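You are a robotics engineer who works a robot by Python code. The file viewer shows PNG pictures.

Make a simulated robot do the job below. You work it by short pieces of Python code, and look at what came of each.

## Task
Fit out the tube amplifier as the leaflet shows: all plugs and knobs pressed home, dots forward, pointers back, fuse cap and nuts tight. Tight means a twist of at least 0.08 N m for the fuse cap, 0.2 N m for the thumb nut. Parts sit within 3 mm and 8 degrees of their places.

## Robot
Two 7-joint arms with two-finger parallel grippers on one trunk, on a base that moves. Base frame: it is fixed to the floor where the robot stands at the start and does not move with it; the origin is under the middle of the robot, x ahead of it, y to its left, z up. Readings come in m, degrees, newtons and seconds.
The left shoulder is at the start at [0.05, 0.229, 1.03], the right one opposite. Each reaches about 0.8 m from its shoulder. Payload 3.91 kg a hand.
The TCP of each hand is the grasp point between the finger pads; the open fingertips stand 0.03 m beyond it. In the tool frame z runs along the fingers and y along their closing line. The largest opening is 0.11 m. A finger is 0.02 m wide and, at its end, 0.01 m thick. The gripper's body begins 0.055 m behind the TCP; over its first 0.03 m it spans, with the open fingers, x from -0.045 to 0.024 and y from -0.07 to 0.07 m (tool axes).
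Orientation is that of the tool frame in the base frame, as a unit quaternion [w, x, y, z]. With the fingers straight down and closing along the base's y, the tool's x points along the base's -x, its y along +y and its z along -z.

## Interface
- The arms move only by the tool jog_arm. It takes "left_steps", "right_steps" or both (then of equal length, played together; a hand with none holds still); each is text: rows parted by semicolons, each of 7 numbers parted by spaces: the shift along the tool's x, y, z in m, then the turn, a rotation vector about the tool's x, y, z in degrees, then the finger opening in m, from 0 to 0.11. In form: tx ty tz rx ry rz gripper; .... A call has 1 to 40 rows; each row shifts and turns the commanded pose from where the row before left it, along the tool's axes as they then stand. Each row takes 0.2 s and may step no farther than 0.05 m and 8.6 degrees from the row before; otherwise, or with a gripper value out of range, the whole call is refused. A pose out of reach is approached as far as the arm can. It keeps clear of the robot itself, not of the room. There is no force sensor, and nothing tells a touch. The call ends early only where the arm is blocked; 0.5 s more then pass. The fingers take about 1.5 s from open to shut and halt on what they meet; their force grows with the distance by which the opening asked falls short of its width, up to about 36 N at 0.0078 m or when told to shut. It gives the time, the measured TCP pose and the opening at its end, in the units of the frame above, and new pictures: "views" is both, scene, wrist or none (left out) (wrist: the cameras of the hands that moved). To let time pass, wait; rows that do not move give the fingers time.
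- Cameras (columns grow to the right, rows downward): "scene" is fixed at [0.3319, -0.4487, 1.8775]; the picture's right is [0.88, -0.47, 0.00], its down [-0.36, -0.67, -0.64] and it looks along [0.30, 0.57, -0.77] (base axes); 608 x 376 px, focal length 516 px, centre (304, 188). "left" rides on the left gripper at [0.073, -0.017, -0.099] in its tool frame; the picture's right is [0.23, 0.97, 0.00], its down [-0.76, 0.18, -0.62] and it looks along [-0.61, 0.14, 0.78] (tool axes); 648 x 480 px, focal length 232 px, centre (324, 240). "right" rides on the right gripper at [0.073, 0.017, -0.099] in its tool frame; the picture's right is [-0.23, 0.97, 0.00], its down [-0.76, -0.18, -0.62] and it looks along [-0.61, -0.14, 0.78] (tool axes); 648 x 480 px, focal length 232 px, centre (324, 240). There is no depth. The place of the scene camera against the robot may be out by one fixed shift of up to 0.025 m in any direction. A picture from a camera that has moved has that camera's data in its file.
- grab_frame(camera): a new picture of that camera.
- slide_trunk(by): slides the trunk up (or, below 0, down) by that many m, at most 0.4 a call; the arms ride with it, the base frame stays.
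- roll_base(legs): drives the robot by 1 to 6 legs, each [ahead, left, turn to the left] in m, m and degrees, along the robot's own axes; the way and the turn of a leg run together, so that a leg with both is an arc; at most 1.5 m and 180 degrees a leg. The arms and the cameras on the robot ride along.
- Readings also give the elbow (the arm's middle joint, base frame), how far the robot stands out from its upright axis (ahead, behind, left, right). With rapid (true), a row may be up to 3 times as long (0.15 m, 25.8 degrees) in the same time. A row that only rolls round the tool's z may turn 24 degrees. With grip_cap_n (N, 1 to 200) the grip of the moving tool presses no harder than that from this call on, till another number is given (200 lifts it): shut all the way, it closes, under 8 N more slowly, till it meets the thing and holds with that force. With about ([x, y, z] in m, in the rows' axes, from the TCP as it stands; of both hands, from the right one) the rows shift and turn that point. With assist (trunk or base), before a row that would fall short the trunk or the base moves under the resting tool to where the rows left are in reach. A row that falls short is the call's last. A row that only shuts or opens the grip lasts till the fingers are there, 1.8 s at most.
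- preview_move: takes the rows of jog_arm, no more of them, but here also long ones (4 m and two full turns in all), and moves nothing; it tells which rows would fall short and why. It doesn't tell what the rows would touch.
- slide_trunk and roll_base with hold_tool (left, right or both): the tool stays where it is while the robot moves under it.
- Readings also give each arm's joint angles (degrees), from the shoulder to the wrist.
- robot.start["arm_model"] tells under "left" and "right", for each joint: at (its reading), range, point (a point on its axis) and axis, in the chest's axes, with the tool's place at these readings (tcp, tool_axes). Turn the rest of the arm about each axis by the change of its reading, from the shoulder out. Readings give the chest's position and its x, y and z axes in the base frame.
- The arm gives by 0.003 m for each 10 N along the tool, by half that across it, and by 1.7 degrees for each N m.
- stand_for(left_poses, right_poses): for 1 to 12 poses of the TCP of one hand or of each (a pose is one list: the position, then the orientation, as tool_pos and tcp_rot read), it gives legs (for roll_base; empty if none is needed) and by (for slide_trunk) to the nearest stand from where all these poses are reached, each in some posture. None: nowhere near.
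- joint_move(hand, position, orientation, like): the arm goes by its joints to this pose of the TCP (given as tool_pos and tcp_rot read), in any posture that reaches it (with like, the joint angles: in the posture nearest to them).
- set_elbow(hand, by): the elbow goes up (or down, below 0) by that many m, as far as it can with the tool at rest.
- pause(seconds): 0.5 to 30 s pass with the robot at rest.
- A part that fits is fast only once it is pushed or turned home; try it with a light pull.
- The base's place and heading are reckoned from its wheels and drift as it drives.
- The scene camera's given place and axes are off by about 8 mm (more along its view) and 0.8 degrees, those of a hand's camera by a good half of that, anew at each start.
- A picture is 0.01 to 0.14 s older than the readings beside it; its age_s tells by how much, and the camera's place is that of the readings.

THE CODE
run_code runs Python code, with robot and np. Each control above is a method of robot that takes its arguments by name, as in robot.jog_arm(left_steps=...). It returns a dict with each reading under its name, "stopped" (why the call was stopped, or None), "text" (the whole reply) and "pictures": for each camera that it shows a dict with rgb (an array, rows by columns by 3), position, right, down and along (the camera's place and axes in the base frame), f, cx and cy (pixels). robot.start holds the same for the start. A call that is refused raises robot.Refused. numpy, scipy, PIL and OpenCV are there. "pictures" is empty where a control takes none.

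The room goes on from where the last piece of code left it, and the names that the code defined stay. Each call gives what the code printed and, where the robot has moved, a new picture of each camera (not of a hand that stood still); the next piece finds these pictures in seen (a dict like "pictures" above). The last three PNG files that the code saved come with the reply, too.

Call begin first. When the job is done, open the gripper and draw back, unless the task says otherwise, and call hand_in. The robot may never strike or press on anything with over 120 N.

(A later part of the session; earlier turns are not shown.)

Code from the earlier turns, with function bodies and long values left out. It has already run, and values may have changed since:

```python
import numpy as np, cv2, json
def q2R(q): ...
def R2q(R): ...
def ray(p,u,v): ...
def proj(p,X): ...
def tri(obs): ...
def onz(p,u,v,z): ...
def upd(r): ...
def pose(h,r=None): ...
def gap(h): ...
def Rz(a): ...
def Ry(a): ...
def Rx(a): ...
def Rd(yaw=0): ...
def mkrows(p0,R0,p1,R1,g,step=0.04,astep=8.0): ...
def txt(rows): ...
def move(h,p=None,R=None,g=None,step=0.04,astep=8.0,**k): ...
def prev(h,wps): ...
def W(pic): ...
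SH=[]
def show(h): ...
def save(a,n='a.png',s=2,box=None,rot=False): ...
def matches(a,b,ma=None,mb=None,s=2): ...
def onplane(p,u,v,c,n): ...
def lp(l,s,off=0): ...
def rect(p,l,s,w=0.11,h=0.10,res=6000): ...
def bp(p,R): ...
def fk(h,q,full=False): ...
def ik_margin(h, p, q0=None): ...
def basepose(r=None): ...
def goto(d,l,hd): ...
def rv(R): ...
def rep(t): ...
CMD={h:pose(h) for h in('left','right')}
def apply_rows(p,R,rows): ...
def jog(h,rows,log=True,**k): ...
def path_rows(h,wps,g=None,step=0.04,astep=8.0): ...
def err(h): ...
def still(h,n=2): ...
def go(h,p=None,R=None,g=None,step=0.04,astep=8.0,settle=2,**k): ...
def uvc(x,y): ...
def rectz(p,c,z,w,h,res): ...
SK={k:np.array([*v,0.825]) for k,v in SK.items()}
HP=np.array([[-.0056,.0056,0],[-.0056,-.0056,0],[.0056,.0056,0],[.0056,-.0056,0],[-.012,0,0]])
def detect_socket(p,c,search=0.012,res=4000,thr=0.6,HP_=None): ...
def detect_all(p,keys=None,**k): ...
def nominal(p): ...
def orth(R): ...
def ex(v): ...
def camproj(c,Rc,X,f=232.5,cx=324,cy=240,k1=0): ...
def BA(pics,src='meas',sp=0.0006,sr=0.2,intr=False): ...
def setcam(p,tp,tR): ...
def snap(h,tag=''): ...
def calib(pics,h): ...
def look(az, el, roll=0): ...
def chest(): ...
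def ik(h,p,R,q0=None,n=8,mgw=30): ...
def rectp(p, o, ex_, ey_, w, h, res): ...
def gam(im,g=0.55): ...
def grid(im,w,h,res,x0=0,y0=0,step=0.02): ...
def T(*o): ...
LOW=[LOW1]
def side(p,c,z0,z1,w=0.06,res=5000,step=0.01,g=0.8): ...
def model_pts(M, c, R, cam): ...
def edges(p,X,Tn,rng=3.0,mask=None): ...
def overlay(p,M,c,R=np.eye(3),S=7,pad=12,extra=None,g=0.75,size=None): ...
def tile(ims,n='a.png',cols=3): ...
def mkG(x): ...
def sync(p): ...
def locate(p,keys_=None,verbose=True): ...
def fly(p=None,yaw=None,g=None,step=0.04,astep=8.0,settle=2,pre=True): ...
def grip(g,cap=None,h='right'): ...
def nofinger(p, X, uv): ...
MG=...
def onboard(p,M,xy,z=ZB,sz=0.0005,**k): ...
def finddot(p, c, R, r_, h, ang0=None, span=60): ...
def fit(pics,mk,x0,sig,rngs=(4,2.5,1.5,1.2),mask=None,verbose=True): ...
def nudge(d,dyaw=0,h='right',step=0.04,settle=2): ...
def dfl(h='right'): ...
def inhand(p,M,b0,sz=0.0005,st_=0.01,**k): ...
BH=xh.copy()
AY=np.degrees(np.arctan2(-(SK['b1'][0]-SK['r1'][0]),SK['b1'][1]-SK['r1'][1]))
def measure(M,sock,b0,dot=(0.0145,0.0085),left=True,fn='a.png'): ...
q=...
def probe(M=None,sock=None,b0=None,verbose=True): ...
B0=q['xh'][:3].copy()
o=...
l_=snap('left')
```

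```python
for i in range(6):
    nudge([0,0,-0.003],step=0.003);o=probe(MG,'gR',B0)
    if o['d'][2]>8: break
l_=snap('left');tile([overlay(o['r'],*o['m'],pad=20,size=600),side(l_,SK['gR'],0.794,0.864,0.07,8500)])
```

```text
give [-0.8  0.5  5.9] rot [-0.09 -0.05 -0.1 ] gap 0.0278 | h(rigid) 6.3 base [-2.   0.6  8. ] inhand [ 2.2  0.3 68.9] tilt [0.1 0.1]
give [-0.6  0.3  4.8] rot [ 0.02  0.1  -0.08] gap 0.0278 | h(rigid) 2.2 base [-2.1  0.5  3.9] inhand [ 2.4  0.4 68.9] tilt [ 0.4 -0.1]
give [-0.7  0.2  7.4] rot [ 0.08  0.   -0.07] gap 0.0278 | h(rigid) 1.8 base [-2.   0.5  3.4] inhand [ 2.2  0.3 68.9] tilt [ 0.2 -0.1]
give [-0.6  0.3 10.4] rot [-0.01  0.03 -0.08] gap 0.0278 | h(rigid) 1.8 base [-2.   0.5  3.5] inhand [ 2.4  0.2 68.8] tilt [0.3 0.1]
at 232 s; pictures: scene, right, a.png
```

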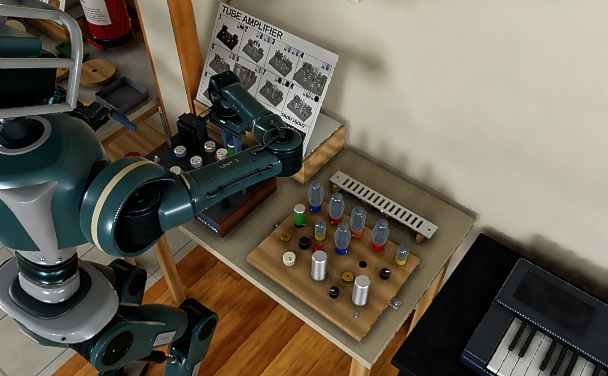

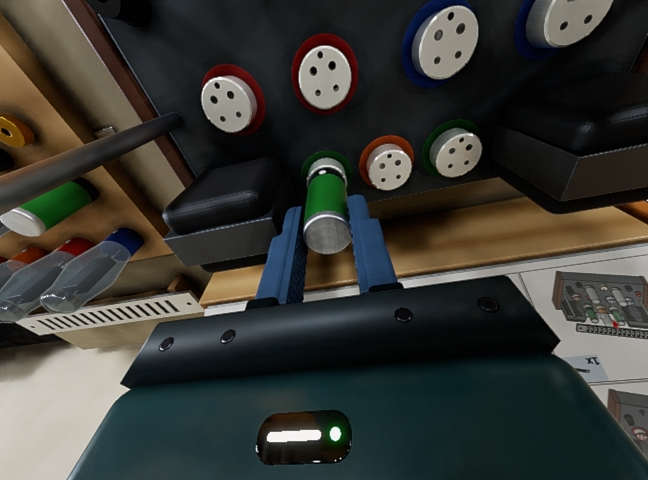

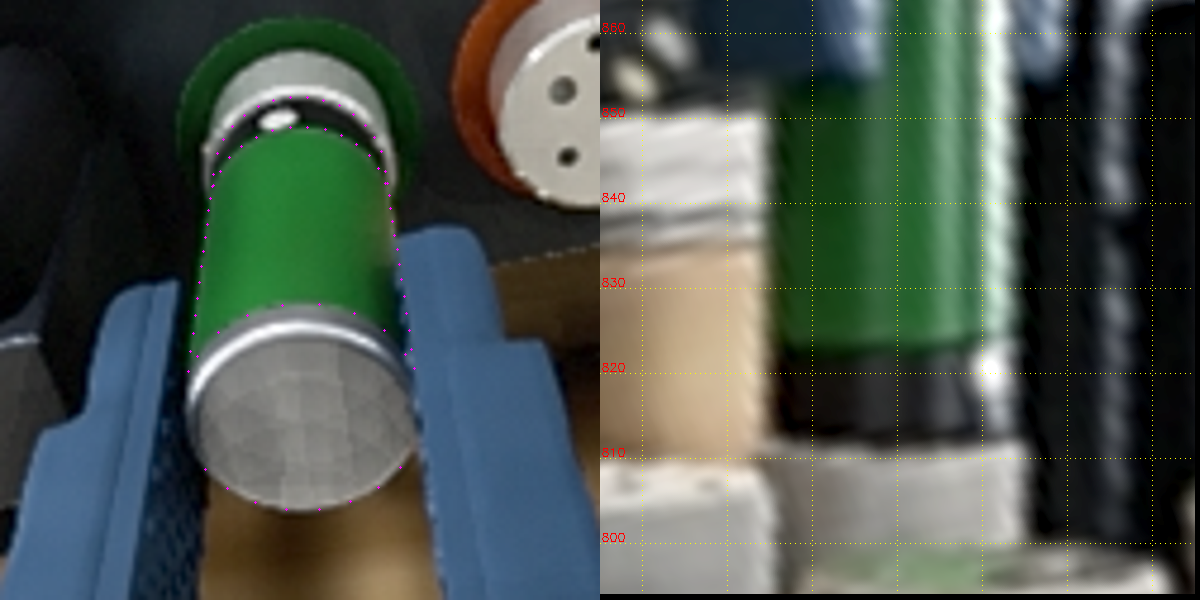

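```python
seatG=o
nudge([0,0,0.0104],step=0.004);o=probe(MG,'gR',B0)
nudge([0,0,0.0015],step=0.004);o=probe(MG,'gR',B0)
nudge([0,0,-0.006],step=0.004);o=probe(MG,'gR',B0)
nudge([0,0,0.004],step=0.004);o=probe(MG,'gR',B0)
print(grip(0.036));a=snap('right');locate(a);sync(a)
nudge([0,0,0.04],step=0.02);b=snap('right');locate(b);sync(b)
def mkG2(x): return dict(sil=[(0.003,x[0],0.058,x[0],14)],circ=[(x[1],0.014,70,14),(x[2],0.014,70,14),(x[3],0.014,60,8),(x[4],0.0137,60,8,180)]),SK['gR'],np.eye(3)
for p in(seatG['r'],a,b): xg=fit([p],mkG2,[0.014,0.0005,0.012,0.0615,0.0655],[.001,.002,.002,.002,.002],mask=nofinger)
print(onboard(a,MG,SK['gR'],SK['gR'][2])-SK['gR'])
xg=fit([seatG['r'],a],mkG2,[0.014,0.0005,0.012,0.0615,0.0655],[.001,.002,.002,.002,.002],mask=nofinger)
tile([overlay(p,*mkG2(xg),pad=20,size=600) for p in(a,b)])
```

```text
give [-0.5  0.4 -0. ] rot [-0.08  0.11 -0.09] gap 0.0278 | h(rigid) 1.8 base [-2.   0.5  3.5] inhand [ 2.4  0.3 68.8] tilt [0.4 0.1]
give [-0.4  0.4 -1.5] rot [-0.06  0.16 -0.09] gap 0.0278 | h(rigid) 1.8 base [-2.1  0.5  3.5] inhand [ 2.4  0.3 68.8] tilt [0.5 0.1]
give [-0.3  0.4  4.5] rot [-0.08  0.21 -0.07] gap 0.0278 | h(rigid) 1.8 base [-2.1  0.5  3.5] inhand [ 2.4  0.3 68.8] tilt [0.5 0.1]
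give [-0.2  0.4  0.5] rot [-0.03  0.32 -0.06] gap 0.0278 | h(rigid) 1.8 base [-2.   0.5  3.4] inhand [ 2.4  0.3 68.9] tilt [0.6 0.1]
0.036
locate ['b2', 'gL', 'o', 'r1', 'r2'] d [-0.74  0.16  0.59] [-0.02 -0.01  0.01] rms 0.05
locate ['b2', 'gL', 'o', 'r1', 'r2'] d [0.14 0.29 0.44] [-0.02  0.01  0.01] rms 0.06
fit [ 0.0145 -0.0016  0.0104  0.0659  0.067 ] sd [0.0002 0.0005 0.0005 0.0004 0.0003] n 54 / 72 mad 0.16
fit [ 0.0144 -0.0016  0.0108  0.0662  0.0671] sd [0.0001 0.0005 0.0005 0.0004 0.0003] n 70 / 72 mad 0.20
fit [ 0.0146 -0.0015  0.0106  0.0659  0.0675] sd [0.0002 0.0007 0.0007 0.0008 0.0004] n 69 / 72 mad 0.27
fit [0.8031 0.2524 0.8145] sd [0.0002 0.0001 0.0005] n 60 / 72 mad 0.39
[-0.0008  0.0002  0.0003]
fit [ 0.0145 -0.0016  0.0106  0.0662  0.067 ] sd [0.0001 0.0004 0.0004 0.0003 0.0002] n 124 / 144 mad 0.19
at 238 s; pictures: scene, right, a.png
```

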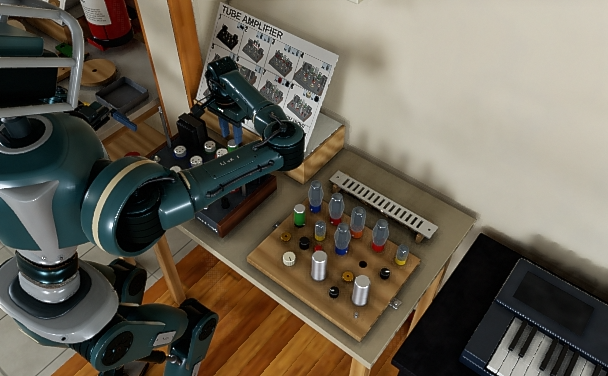

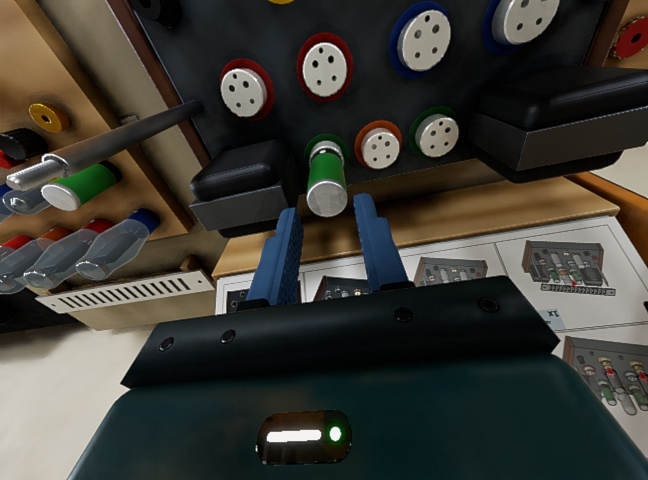

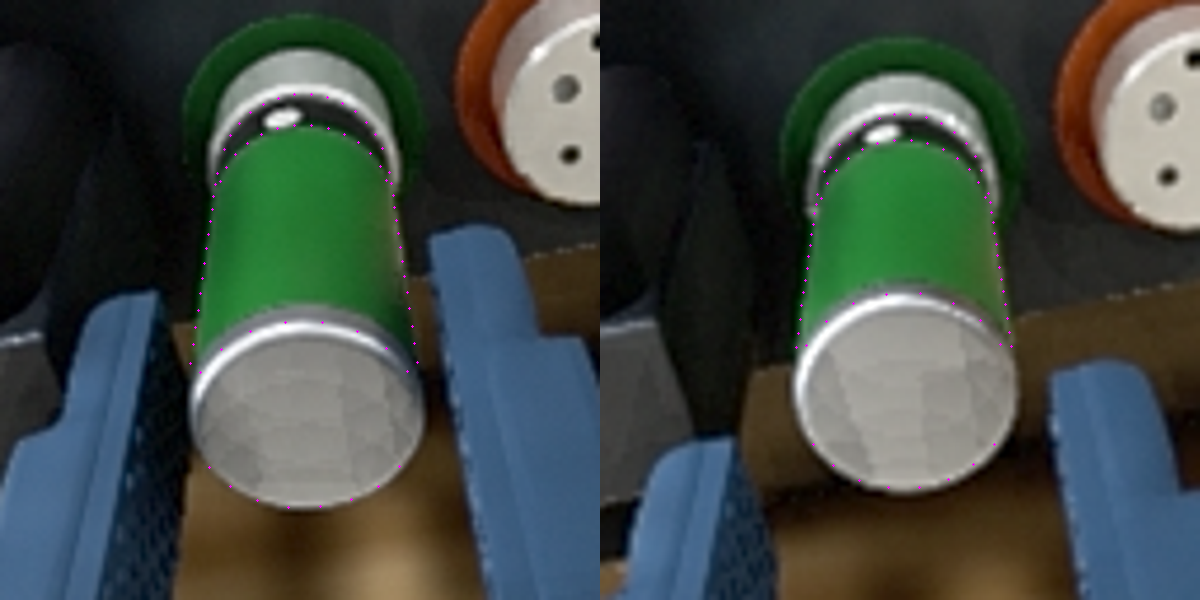

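```python
ZB=0.760
MG=dict(sil=[(0.003,0.0145,0.058,0.0145,14)],circ=[(0.0,0.0145,70,14),(0.012,0.0145,70,14),(0.0668,0.0138,60,12,180)])
def onboard(p,M,xy,z=None,sz=0.0005,**k):
    return fit([p],lambda x:(M,x,np.eye(3)),[xy[0],xy[1],ZB if z is None else z],[.002,.002,sz],mask=nofinger,**k)
def approach(M,xy,yaw,ztop,zg,g,zsafe=0.95,z0=None,dot=None):
    fly([xy[0],xy[1],zsafe],yaw,g=g)
    a=snap('right');sync(a)
    fly([xy[0],xy[1],ztop+0.042])
    a=snap('right');x=onboard(a,M,xy,z0);sync(a)
    if np.linalg.norm(x[:2]-xy)>0.003: tile([overlay(a,M,x,pad=30,size=700)]);raise RuntimeError('fit far off')
    fly([x[0],x[1],zg],step=0.02)
    b=snap('right');x=onboard(b,M,x[:2],z0);sync(b)
    e=x[:2]-b['vp'][:2];print('offset',(e*1000).round(2),'z',b['vp'][2])
    if np.linalg.norm(e)>0.0007:
        nudge([e[0],e[1],0]);b=snap('right');x=onboard(b,M,x[:2],z0);sync(b);e=x[:2]-b['vp'][:2];print('offset',(e*1000).round(2),'z',b['vp'][2])
    if dot: print('dot',finddot(b,x,np.eye(3),*dot)[:3])
    return a,b,x
def take(M,x,cap,lift=0.03,z0=None):
    z1=CMD['right'][0][2]
    print('gap',grip(0.0,cap),dfl())
    c=snap('right');x=onboard(c,M,x[:2],z0);b0=c['vR'].T@(x-c['vp']);b0[2]=(z1+c['vp'][2])/2-(ZB if z0 is None else z0);print('inhand',b0*1000)
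    nudge([0,0,0.005],step=0.003);d_=dfl();print(d_)
    if d_[0][2]<-3: raise RuntimeError('sticks')
    nudge([0,0,lift-0.005],step=0.008);print(dfl(),gap('right'))
    d=snap('right');xh,m=inhand(d,M,b0)
    return d,xh,m,b0
fly([0.78,0.25,1.04]);fly([0.76,0.05,1.04],-135)
a,b,x=approach(MG,[0.7741,-0.0071],-270,0.827,0.830,0.042,zsafe=1.0,dot=(0.0147,0.008))
d,xh,m,b0=take(MG,x,30)
tile([overlay(b,MG,x,pad=20,size=600),overlay(d,*m,pad=20,size=600)]);show('right')
```

```text
fit [ 0.775 -0.006  0.76 ] sd [0.0001 0.0003 0.0004] n 64 / 68 mad 0.20
fit [ 0.7742 -0.0059  0.7596] sd [0.0001 0.0003 0.0004] n 68 / 68 mad 0.33
offset [-0.19  1.63] z 0.8295209350551085
fit [ 0.7751 -0.0066  0.7597] sd [0.0001 0.0003 0.0004] n 67 / 68 mad 0.30
offset [ 0.42 -0.56] z 0.8309330002215054
dot (np.float64(-92.19137244604957), np.float64(0.008854719124328779), np.float64(150.0))
gap 0.0276 (array([ 0.3,  0. , -0. ]), array([ 0.01, -0.06,  0.01]))
fit [ 0.7749 -0.0066  0.7599] sd [0.0002 0.0003 0.0004] n 51 / 68 mad 0.33
inhand [ 0.3647 -0.0652 70.9828]
(array([-0.7, -0.4, -0.5]), array([ 0.01, -0.06,  0.01]))
(array([-0.6,  0.1, -0.1]), array([ 0.01, -0.06,  0.01])) 0.0276
fit [ 0.0003  0.      0.0712  0.0048 -0.0054] sd [0.0003 0.0002 0.0004 0.006  0.0066] n 50 / 68 mad 0.29
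right [ 0.7741 -0.006   0.8608] z [ 0.0022 -0.0033 -1.    ] x [ 0.0018 -1.      0.0033] gap 0.0276 J [86.7, 69.1, -103.1, 107.7, -96.4, 75.0, 137.4]
at 254 s; pictures: scene, right, a.png
```

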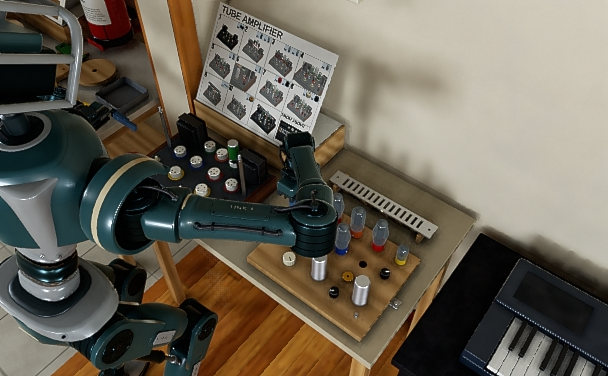

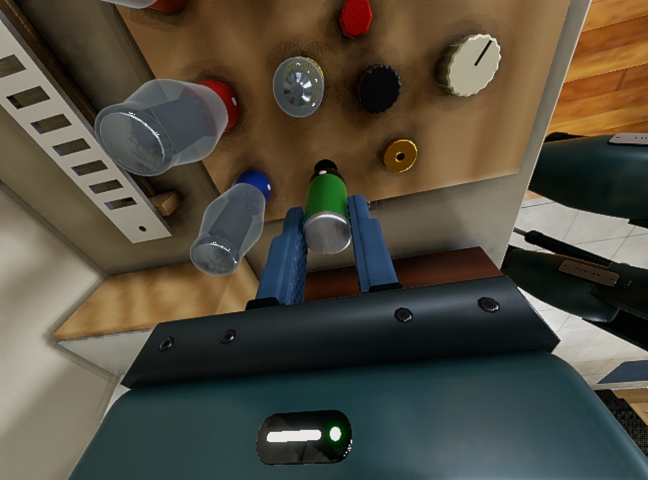

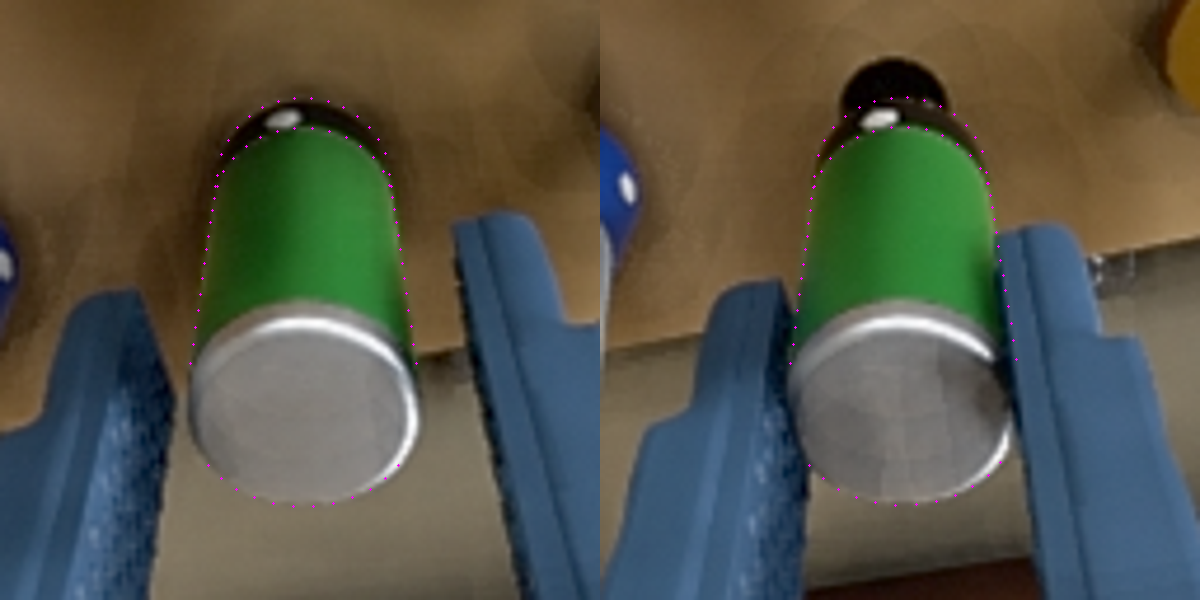

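```python
def align(M,sock,b0,dot,h1=0.030,h2=0.0175,yaw_tol=1.0,tol=0.0005,left=True):
    s=SK[sock];R=CMD['right'][1];t=s-R@np.array(b0)
    fly([t[0],t[1],t[2]+h1],step=0.02)
    q=measure(M,sock,b0,dot,left=False)
    for it in range(4):
        dy=-q['ye'] if abs(q['ye'])>yaw_tol else 0
        if abs(dy)>12: raise RuntimeError('yaw far off')
        nudge([-q['e'][0],-q['e'][1],h2-q['e'][2]],dy,step=0.01)
        q=measure(M,sock,b0,dot,left=left)
        if np.linalg.norm(q['e'][:2])<tol and abs(q['ye'])<=yaw_tol*1.3: break
    return q
def press(M,sock,b0,h0=0.0175,fmax=9.0,early=4.0):
    last=None
    nudge([0,0,-(h0-0.0135)],step=0.003)
    for i in range(14):
        nudge([0,0,-0.003],step=0.003);o=probe(M,sock,b0)
        h=o['e2'][2]
        if h>10.5 and o['d'][2]>early: print('BLOCKED HIGH');return o,False
        if o['d'][2]>fmax: break
    return o,o['e2'][2]<2.5
def relax(o,keep=0.5):
    nudge([-o['d'][0]*0,-o['d'][1]*0,(o['d'][2]-keep)/1000],step=0.004)
def letgo(g,up=0.04):
    grip(g);a=snap('right');locate(a,verbose=False);sync(a)
    nudge([0,0,up],step=0.015);b=snap('right');locate(b,verbose=False);sync(b);return a,b
B0=xh[:3].copy()
fly([0.774,-0.007,1.05]);fly([0.76,0.15,1.05],-135);fly([0.80,0.352,1.05],0);fly([0.803,0.352,0.97])
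q=align(MG,'gL',B0,(0.0147,0.008))
```

```text
locate ['b1', 'b2', 'o', 'r1', 'r2'] d [-0.08 -0.27  0.39] [ 0.02  0.04 -0.01] rms 0.11
fit [ 0.0002 -0.0005  0.0713  0.0056 -0.0051] sd [0.0003 0.0002 0.0004 0.0061 0.0066] n 52 / 68 mad 0.20
base-socket mm [-1.68 -1.19 29.8 ] tilt [-0.16  0.14] yaw err -0.6 dot h 8.3 con 197
locate ['b1', 'b2', 'o', 'r1', 'r2'] d [-0.48 -0.21  0.09] [0.06 0.05 0.02] rms 0.13
fit [ 0.0001 -0.0004  0.0713  0.0048 -0.007 ] sd [0.0003 0.0002 0.0004 0.006  0.0064] n 47 / 68 mad 0.23
base-socket mm [ 0.47  0.07 17.44] tilt [-0.22  0.12] yaw err -0.2 dot h 8.0 con 198
at 267 s; pictures: scene, right, a.png
```

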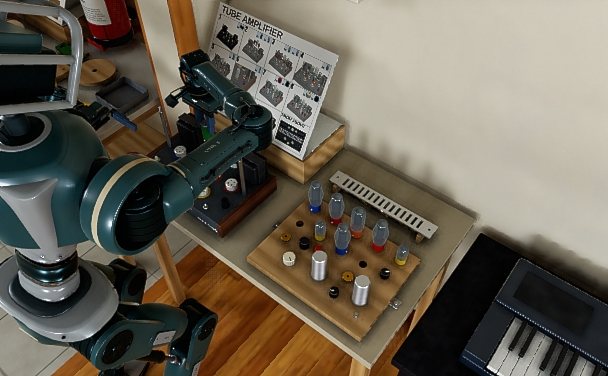

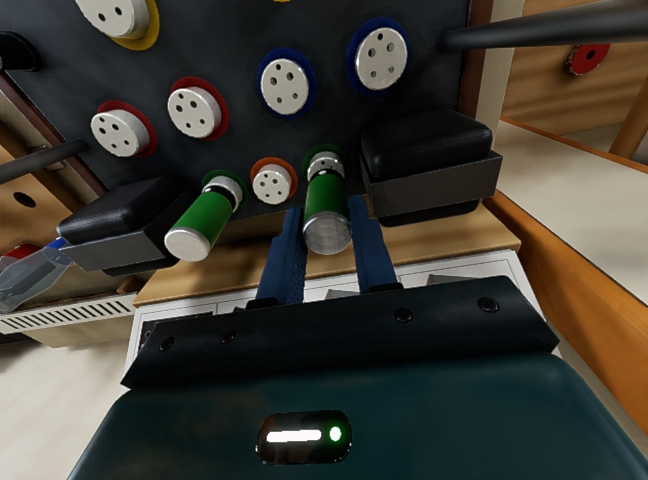

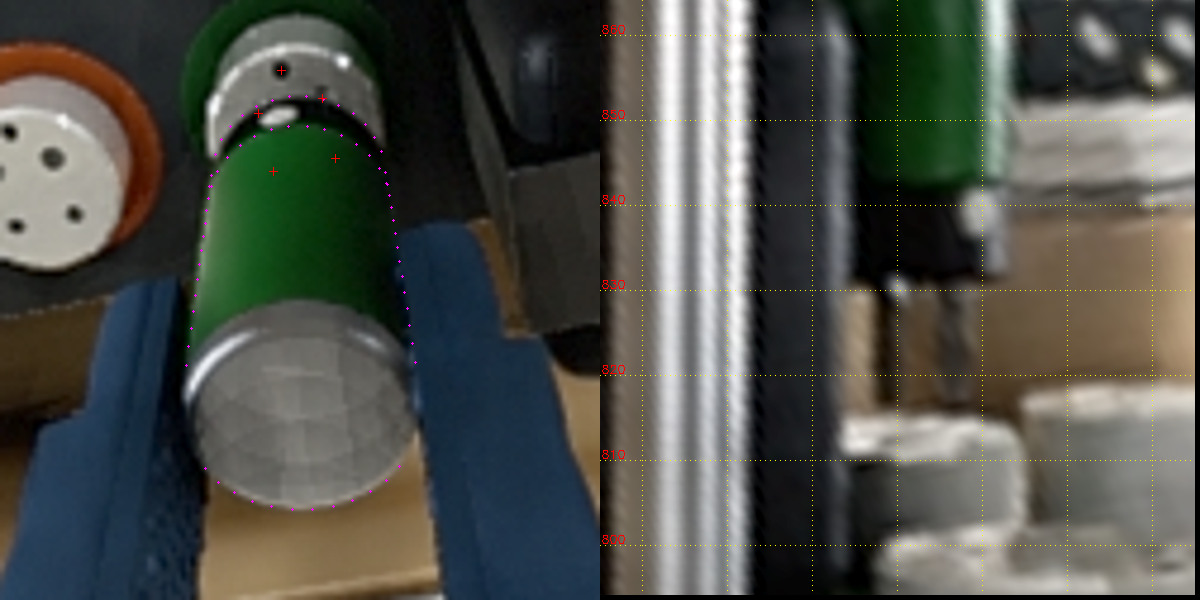

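```python
B0=q['xh'][:3].copy()
o,ok=press(MG,'gL',B0);print(ok)
l_=snap('left');ims=[overlay(o['r'],*o['m'],pad=20,size=600),side(l_,SK['gL'],0.794,0.864,0.07,8500)]
if ok:
    relax(o);a,b=letgo(0.034);print(onboard(b,MG,SK['gL'],SK['gL'][2],sz=0.002)-SK['gL'])
tile(ims)
```

```text
give [ 0.  -0.3  0.5] rot [-0.06 -0.03  0.07] gap 0.0276 | h(rigid) 10.9 base [ 0.5 -0.4 10.9] inhand [ 0.2 -0.4 71.4] tilt [-0.1  0.2]
give [-0.  -0.3  2.1] rot [-0.05 -0.08  0.1 ] gap 0.0276 | h(rigid) 9.5 base [ 0.4 -0.4  9.5] inhand [ 0.2 -0.4 71.3] tilt [-0.1  0.1]
give [-0.1 -0.4  2.3] rot [-0.04 -0.08  0.1 ] gap 0.0276 | h(rigid) 6.7 base [ 0.4 -0.4  6.6] inhand [ 0.2 -0.5 71.4] tilt [-0.1  0.2]
give [-0.3 -0.6  3.9] rot [ 0.12 -0.25  0.16] gap 0.0276 | h(rigid) 5.4 base [ 0.4 -0.4  5.3] inhand [ 0.2 -0.4 71.4] tilt [-0.3 -0. ]
give [-0.2 -0.4  5.9] rot [-0.   -0.17  0.15] gap 0.0276 | h(rigid) 4.4 base [ 0.  -0.4  4.4] inhand [ 0.6 -0.4 71.2] tilt [0.  0.2]
give [-0.1 -0.3  8. ] rot [-0.04 -0.11  0.16] gap 0.0276 | h(rigid) 3.4 base [-0.  -0.3  3.6] inhand [ 0.6 -0.4 71.1] tilt [0.  0.1]
give [-0.1 -0.3  7. ] rot [-0.06 -0.11  0.17] gap 0.0276 | h(rigid) -0.5 base [-0.1 -0.1 -0.3] inhand [ 0.7 -0.2 71. ] tilt [ 0.  -0.1]
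give [-0.1 -0.3 10. ] rot [-0.05 -0.1   0.16] gap 0.0276 | h(rigid) -0.5 base [-0.1 -0.1 -0.3] inhand [ 0.7 -0.2 71. ] tilt [ 0. -0.]
True
fit [0.8039 0.3522 0.8146] sd [0.0003 0.0002 0.0007] n 60 / 68 mad 0.17
[-0.0003 -0.      0.0005]
at 277 s; pictures: scene, right, a.png
```

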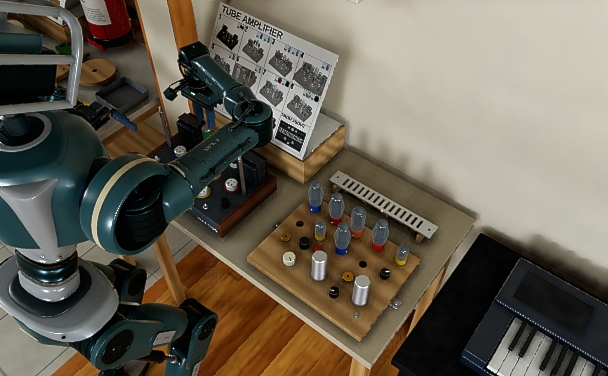

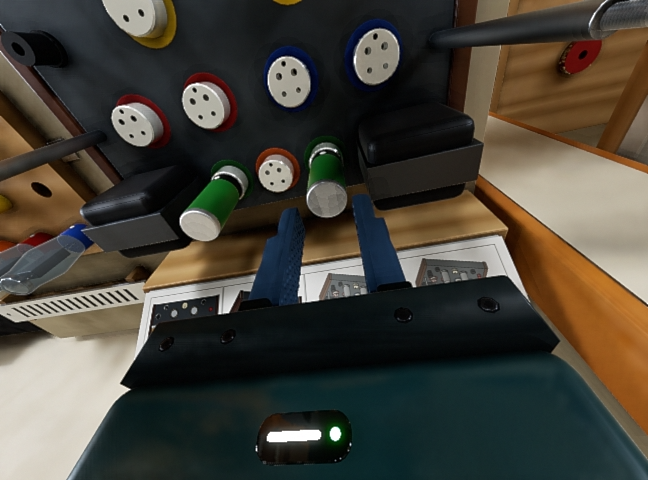

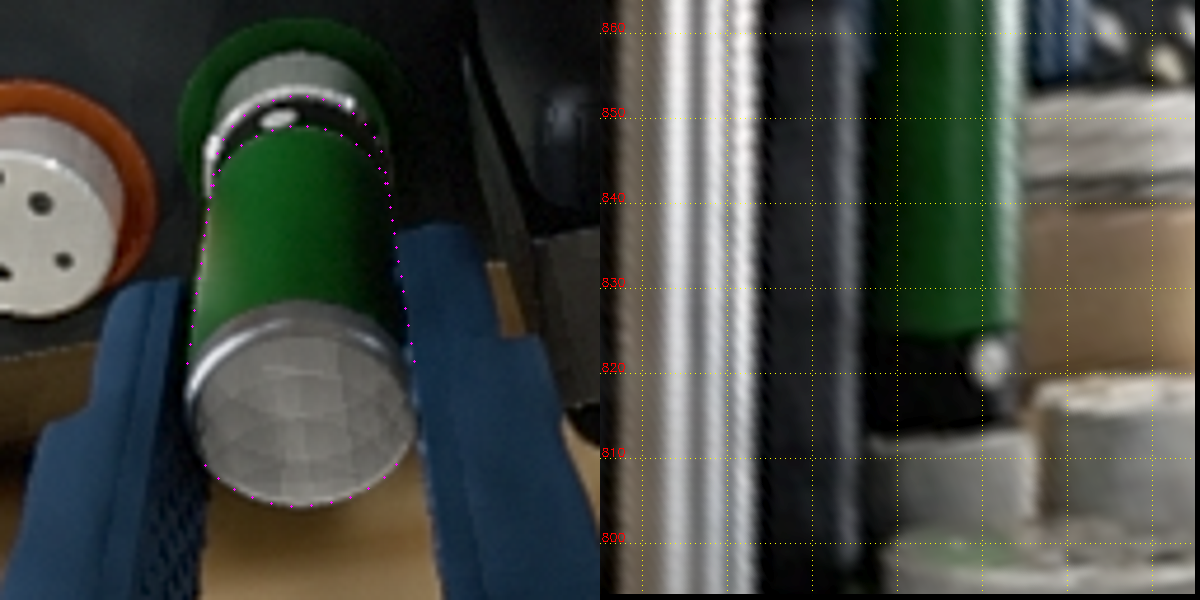

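```python
byid=lambda i:SH[i]
cands=[p for p in SH if p.get('hand')=='right' and 'vp' in p and p['vp'][1]<0.03]
print([(p['id'],p['vp'].round(2).tolist()) for p in cands])
ims=[]
for nm,c in(('o',(0.842,-0.143)),('bF',(0.774,-0.143)),('bB',(0.842,-0.007)),('rR',(0.842,-0.211)),('yF',(0.774,-0.075))):
    p={'o':LOW[0],'bF':LOW[0],'bB':LOW[2],'rR':LOW[2],'yF':LOW[2]}[nm]
    ims.append(side(p,c,0.755,0.87,0.05,6000,step=0.005,g=0.9))
tile(ims,'a.png',5)
```

```text
[(56, [0.74, -0.08, 0.93]), (57, [0.74, -0.22, 0.93]), (58, [0.74, -0.22, 0.93]), (59, [0.74, -0.1, 0.93]), (60, [0.74, -0.1, 0.93]), (61, [0.74, -0.22, 0.93]), (81, [0.62, -0.28, 0.89]), (82, [0.6, -0.28, 0.87]), (83, [0.6, -0.2, 0.88]), (84, [0.7, -0.1, 0.98]), (85, [0.77, -0.21, 0.87]), (86, [0.78, -0.21, 0.83]), (87, [0.77, -0.21, 0.83]), (88, [0.77, -0.21, 0.86]), (115, [0.77, -0.01, 1.0]), (116, [0.78, -0.01, 0.87]), (117, [0.77, -0.01, 0.83]), (118, [0.77, -0.01, 0.83]), (119, [0.77, -0.01, 0.83]), (120, [0.77, -0.01, 0.86])]
at 277 s; pictures: a.png
```

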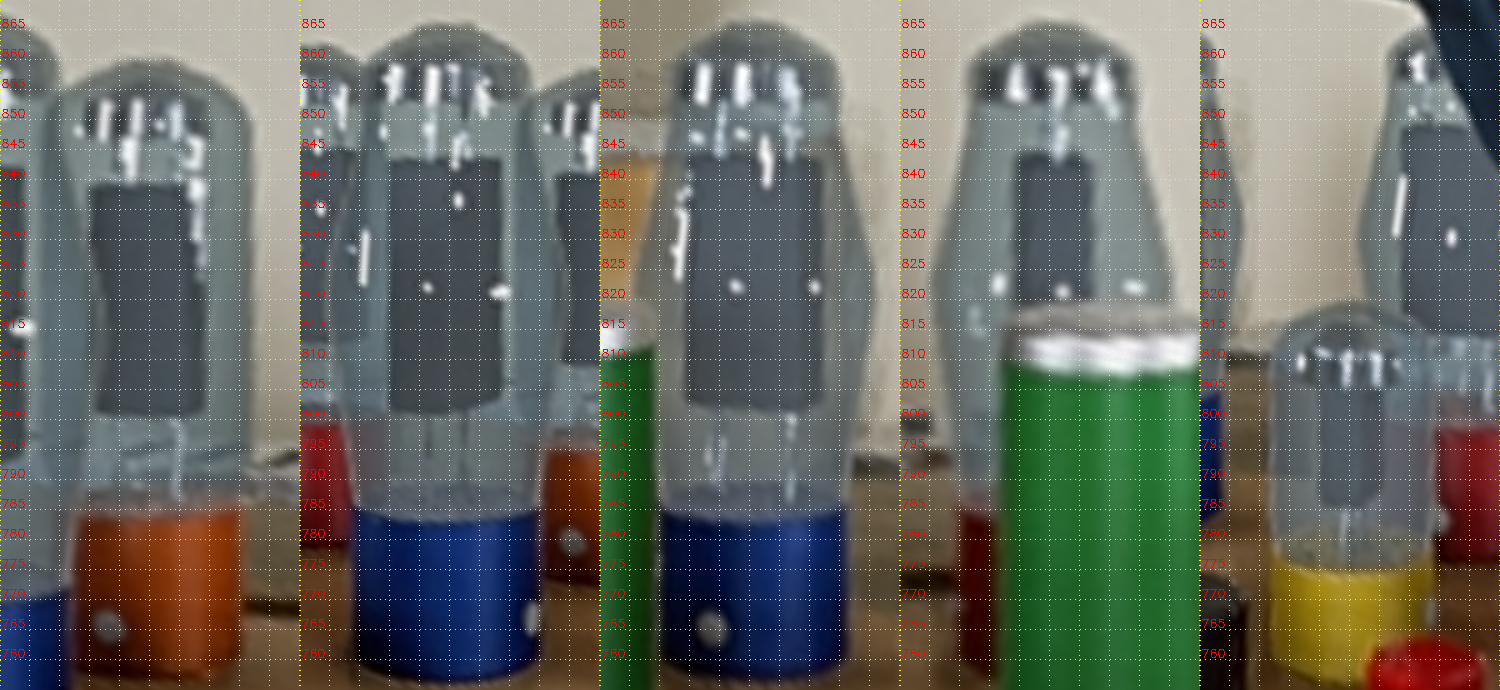

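```python
def mkO(x): return dict(sil=[(0.002,x[3],0.024,x[3],8),(0.04,x[4],0.085,x[4],10)],circ=[(0.0,x[3],70,14),(x[5],x[3],70,14)]),np.array(x[:3]),np.eye(3)
ps=[SH[i] for i in(56,57,58,81,84,85,86)]
x=fit(ps,mkO,[0.842,-0.143,ZB,0.0155,0.017,0.026],[.002,.002,.001,.001,.001,.002],mask=nofinger);XO=x
tile([overlay(p,*mkO(x),size=380) for p in ps],'a.png',4)
def mkS(x): return dict(sil=[(0.002,x[3],0.024,x[3],8),(0.032,x[4],0.052,x[5],6),(0.068,x[6],0.088,x[7],6)],circ=[(0.0,x[3],70,14),(x[8],x[3],70,14)]),np.array(x[:3]),np.eye(3)
for c,ids in(((0.842,-0.007),(56,83,84,116,117,120)),((0.842,-0.075),(56,84,116,117,120,59)),((0.842,-0.211),(57,58,85,86,88,84)),((0.774,-0.143),(56,57,81,84,85,61))):
    ps=[SH[i] for i in ids]
    x=fit(ps,mkS,[*c,ZB,0.0155,0.0163,0.0192,0.0188,0.0145,0.026],[.002,.002,.001,.001,.001,.001,.001,.001,.002],mask=nofinger)
tile([overlay(p,*mkS(x),size=380) for p in ps],'b.png',3)
```

```text
fit [ 0.8423 -0.1427  0.7606  0.0161  0.0181  0.0258] sd [0.0002 0.0001 0.0003 0.0001 0.0001 0.0003] n 325 / 448 mad 0.35
fit [ 0.8426 -0.0071  0.7606  0.0152  0.0161  0.0194  0.0192  0.0147  0.0257] sd [0.0002 0.0001 0.0003 0.0001 0.0002 0.0002 0.0002 0.0002 0.0003] n 338 / 408 mad 0.34
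fit [ 0.8421 -0.0747  0.7609  0.0155  0.016   0.0191  0.0194  0.0148  0.0273] sd [0.0002 0.     0.0005 0.0001 0.0002 0.0001 0.0002 0.0002 0.0005] n 355 / 408 mad 0.35
fit [ 0.8419 -0.2109  0.7599  0.0156  0.0166  0.0196  0.0193  0.0151  0.0258] sd [0.0001 0.0001 0.0005 0.0001 0.0002 0.0002 0.0002 0.0002 0.0004] n 364 / 408 mad 0.33
fit [ 0.774  -0.1424  0.7607  0.0154  0.0165  0.0195  0.0195  0.0146  0.0256] sd [0.0001 0.0001 0.0002 0.0001 0.0002 0.0002 0.0002 0.0002 0.0002] n 361 / 408 mad 0.30
at 277 s; pictures: a.png, b.png
```

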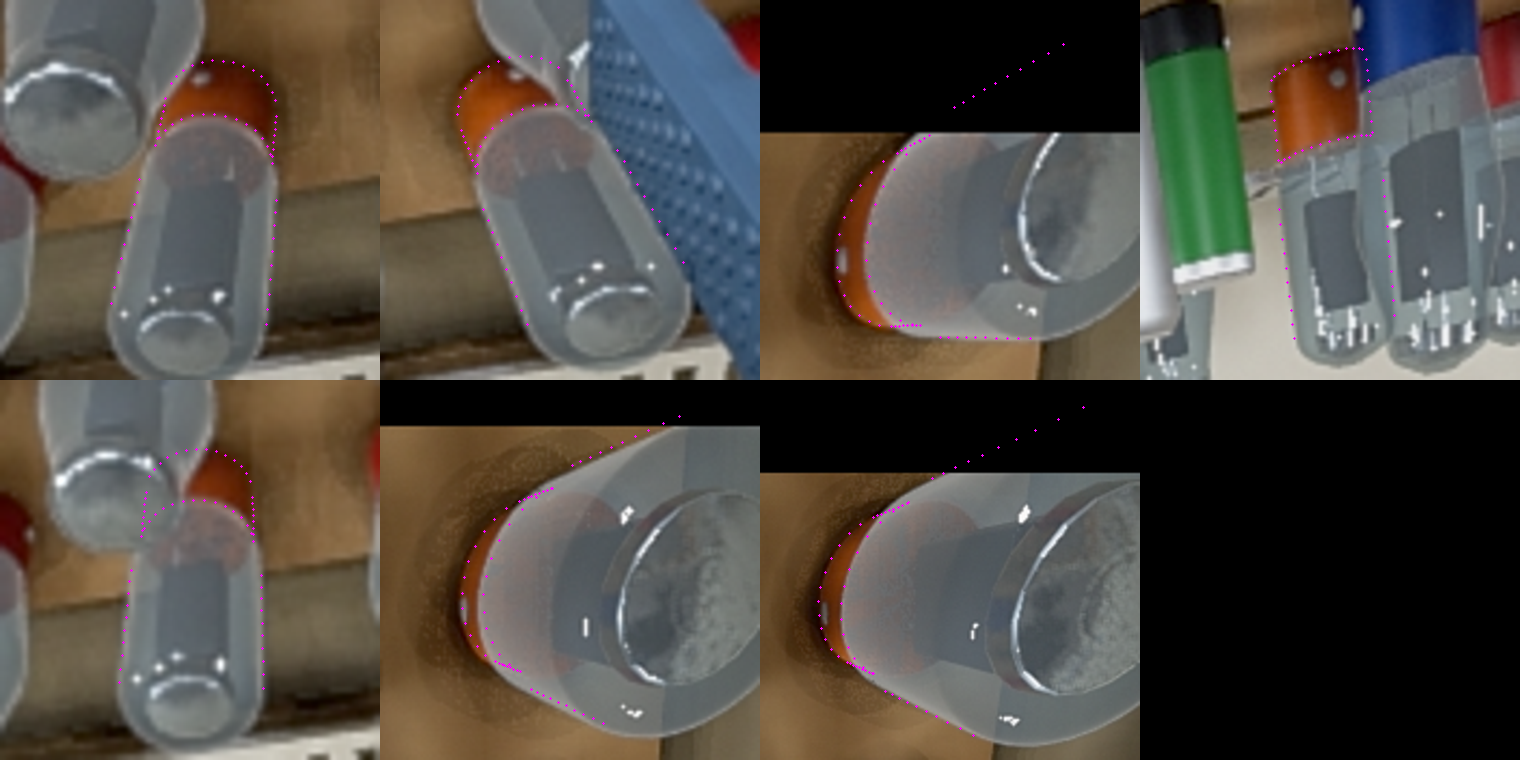

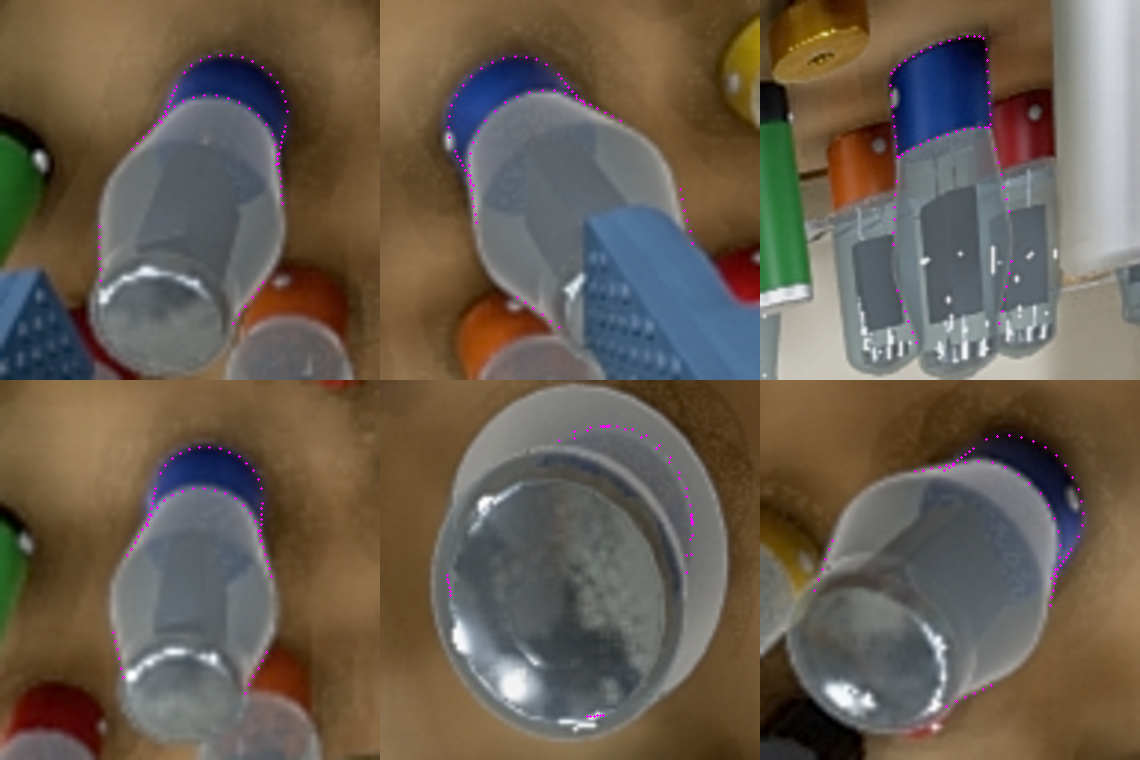

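```python
MO=dict(sil=[(0.002,0.0157,0.020,0.0157,8),(0.04,0.018,0.085,0.018,12)],circ=[(0.0,0.0157,70,16),(0.0262,0.016,60,10)])
MS=dict(sil=[(0.002,0.0155,0.024,0.0155,8),(0.032,0.0163,0.052,0.0194,8),(0.068,0.0193,0.088,0.0148,8)],circ=[(0.0,0.0155,70,16),(0.0262,0.0155,70,14)])
fly([0.79,0.33,1.04]);fly([0.80,0.05,1.04],0)
a,b,x=approach(MO,[0.8422,-0.1427],0,0.861,0.852,0.048,zsafe=0.98,dot=(0.0158,0.008))
tile([overlay(a,MO,x,pad=30,size=600),overlay(b,MO,x,pad=30,size=600)]);show('right')
```

```text
fit [ 0.8419 -0.1425  0.7601] sd [0.0002 0.0001 0.0005] n 63 / 66 mad 0.17
fit [ 0.8415 -0.1432  0.7602] sd [0.0002 0.0001 0.0005] n 62 / 66 mad 0.19
offset [-0.49 -0.06] z 0.8514284794576028
dot (np.float64(181.63998281378215), np.float64(0.007421876475835642), np.float64(110.0))
right [ 0.8422 -0.1439  0.8521] z [-0.002   0.0004 -1.    ] x [-1.    -0.001  0.002] gap 0.0477 J [72.8, 69.6, -85.3, 77.9, -93.3, 77.6, -163.8]
at 284 s; pictures: scene, right, a.png
```

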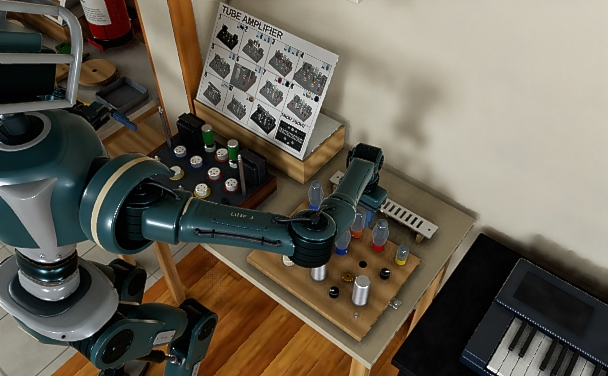

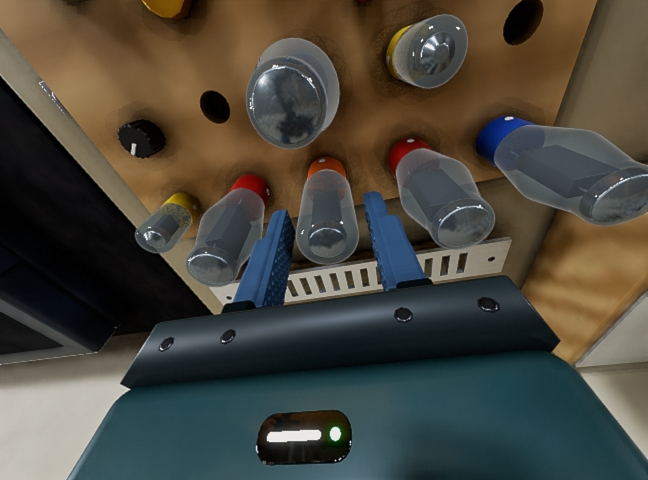

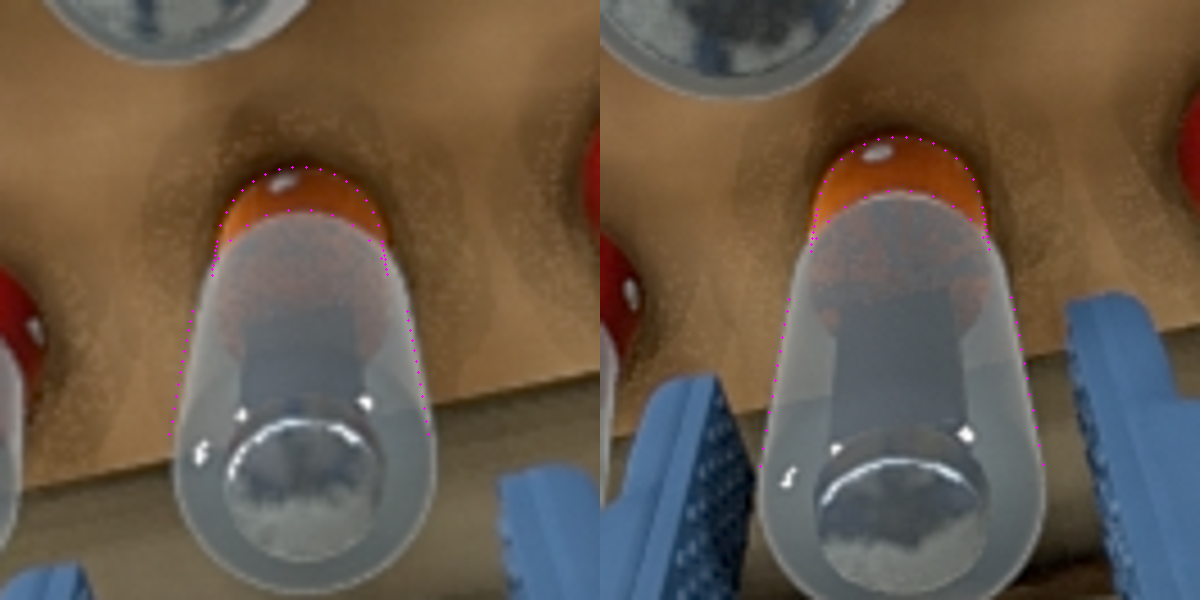

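```python
d,xh,m,b0=take(MO,x,28)
B0=xh[:3].copy()
if gap('right')<0.03: raise RuntimeError('no grip')
fly([0.842,-0.143,1.0]);fly([0.79,0.05,1.075]);fly([0.80,0.302,1.075]);fly([0.803,0.302,1.0])
q=align(MO,'o',B0,(0.0158,0.008))
```

```text
gap 0.0344 (array([ 0.3, -0.8,  0.8]), array([ 0.09, -0.1 ,  0.  ]))
fit [ 0.8415 -0.1432  0.7601] sd [0.0002 0.0001 0.0005] n 43 / 66 mad 0.20
inhand [ 0.541  -0.1566 91.4879]
(array([1.6, 0.6, 0.7]), array([ 0.09, -0.1 ,  0.  ]))
(array([3.2, 0.3, 0.3]), array([ 0.2 , -0.12,  0.  ])) 0.0344
fit [ 0.0007 -0.0001  0.0914  0.0003  0.0063] sd [0.0003 0.0002 0.0005 0.0058 0.0074] n 47 / 66 mad 0.20
locate ['b1', 'b2', 'r1', 'r2'] d [0.6  0.11 0.28] [-0.01 -0.01  0.05] rms 0.05
fit [ 0.0004 -0.0002  0.0912  0.0007 -0.0013] sd [0.0003 0.0002 0.0005 0.0062 0.0076] n 42 / 66 mad 0.28
base-socket mm [ 1.56  0.55 29.97] tilt [-0.1  -0.02] yaw err 1.3 dot h 6.7 con 183
locate ['b1', 'b2', 'r1', 'r2'] d [-0.5  -0.    0.04] [-0.07  0.01  0.06] rms 0.04
fit [ 0.0006 -0.0003  0.0913  0.0021  0.0024] sd [0.0003 0.0002 0.0005 0.006  0.0074] n 43 / 66 mad 0.25
base-socket mm [ 0.4   0.01 18.37] tilt [ 0.09 -0.01] yaw err -0.2 dot h 7.2 con 174
at 296 s; pictures: scene, right, a.png
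```

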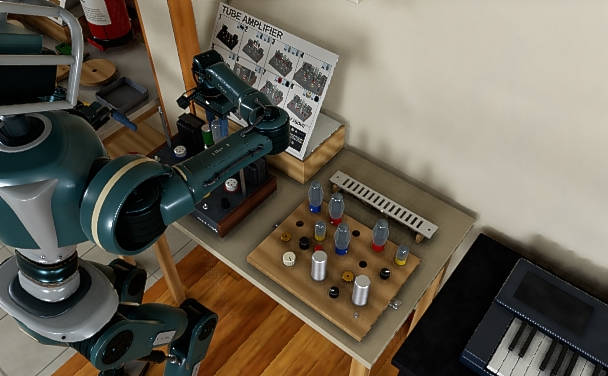

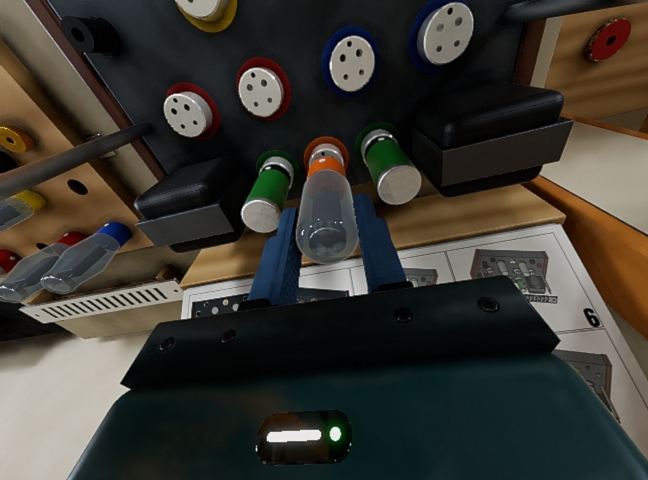

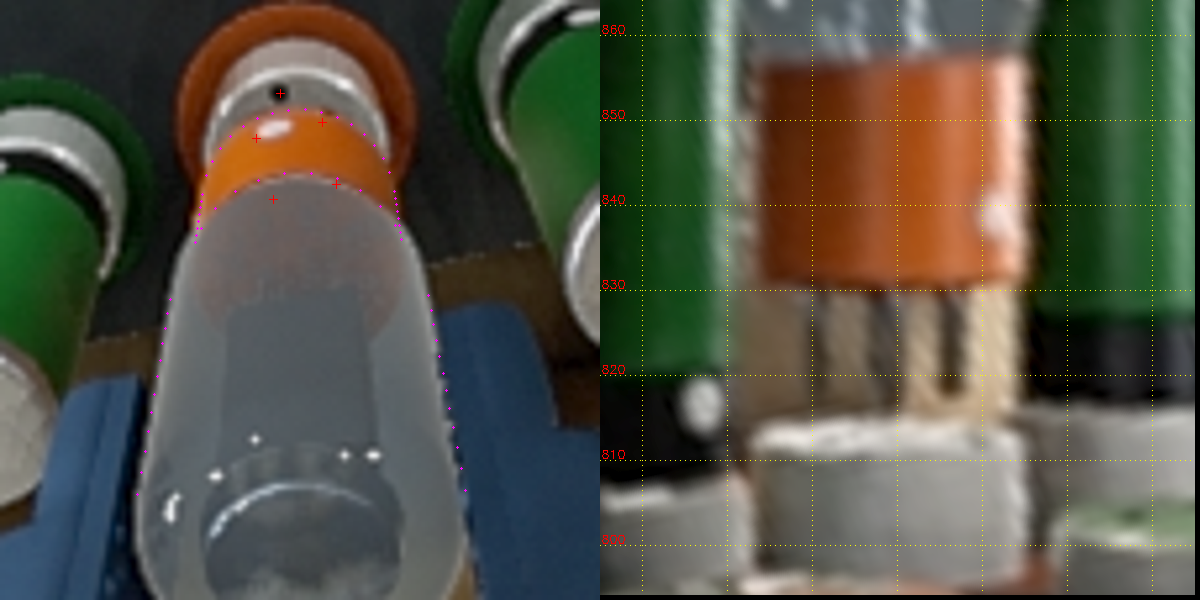

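```python
def press(M,sock,b0,h0=0.0175,fmax=9.0,early=4.0,fhard=14):
    nudge([0,0,-(h0-0.0135)],step=0.003)
    for i in range(16):
        nudge([0,0,-0.003],step=0.003);o=probe(M,sock,b0)
        h=o['e2'][2]
        if h>10.5 and o['d'][2]>early: print('BLOCKED HIGH');return o,False
        if o['d'][2]>fmax and h<1.8: break
        if o['d'][2]>fhard: break
        if o['xh'][2]<b0[2]-0.004: print('SLIPPED');return o,False
    return o,(o['e2'][2]<1.8 and o['e'][2]<2.5)
def finish(M,sock,q,gopen,up=0.04):
    B0=q['xh'][:3].copy()
    o,ok=press(M,sock,B0,q['e'][2]);print(ok)
    l_=snap('left');ims=[overlay(o['r'],*o['m'],pad=20,size=600),side(l_,SK[sock],0.794,0.864,0.07,8500)]
    if ok:
        relax(o);a,b=letgo(gopen,up);print('seat',(onboard(b,M,SK[sock],SK[sock][2],sz=0.002)-SK[sock])*1000)
    tile(ims);return o,ok
o,ok=finish(MO,'o',q,0.041)
```

```text
give [-0.1  0.1 -0.5] rot [-0.06  0.06  0.02] gap 0.0344 | h(rigid) 10.0 base [-1.4  0.3  8.3] inhand [ 2.2  0.  93. ] tilt [0.3 0.3]
give [-0.1 -0.  -0.9] rot [-0.02  0.05  0.02] gap 0.0344 | h(rigid) 6.6 base [-1.   0.2  6.7] inhand [ 1.8 -0.  91.2] tilt [0.3 0. ]
give [ 0.2  0.5 -0. ] rot [-0.13  0.25  0.05] gap 0.0344 | h(rigid) 4.5 base [-0.4  0.4  5.5] inhand [ 1.3 -0.2 90.2] tilt [0.6 0.1]
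give [-0.1  0.3 -0.5] rot [-0.07  0.09  0.02] gap 0.0344 | h(rigid) 1.0 base [0.2 0.2 1.8] inhand [ 0.7 -0.3 90.5] tilt [-0.   0.1]
give [-0.1  0.3  1.8] rot [-0.02  0.08  0.02] gap 0.0344 | h(rigid) 0.3 base [0.2 0.3 1.2] inhand [ 0.7 -0.2 90.4] tilt [-0.1  0. ]
give [-0.2  0.3  4.9] rot [-0.06  0.05  0.03] gap 0.0344 | h(rigid) 0.4 base [0.2 0.3 1.2] inhand [ 0.6 -0.2 90.4] tilt [-0.2 -0. ]
give [-0.2  0.2  7.9] rot [-0.05  0.03  0.03] gap 0.0344 | h(rigid) 0.4 base [0.2 0.3 1.2] inhand [ 0.6 -0.2 90.5] tilt [-0.2 -0. ]
give [-0.1  0.2 10.8] rot [-0.    0.08  0.03] gap 0.0344 | h(rigid) 0.3 base [0.1 0.2 1.2] inhand [ 0.7 -0.2 90.4] tilt [-0. -0.]
True
fit [0.8038 0.3024 0.8161] sd [0.0004 0.0001 0.0013] n 58 / 66 mad 0.18
seat [-0.1692  0.1259  1.9227]
at 306 s; pictures: scene, right, a.png
```

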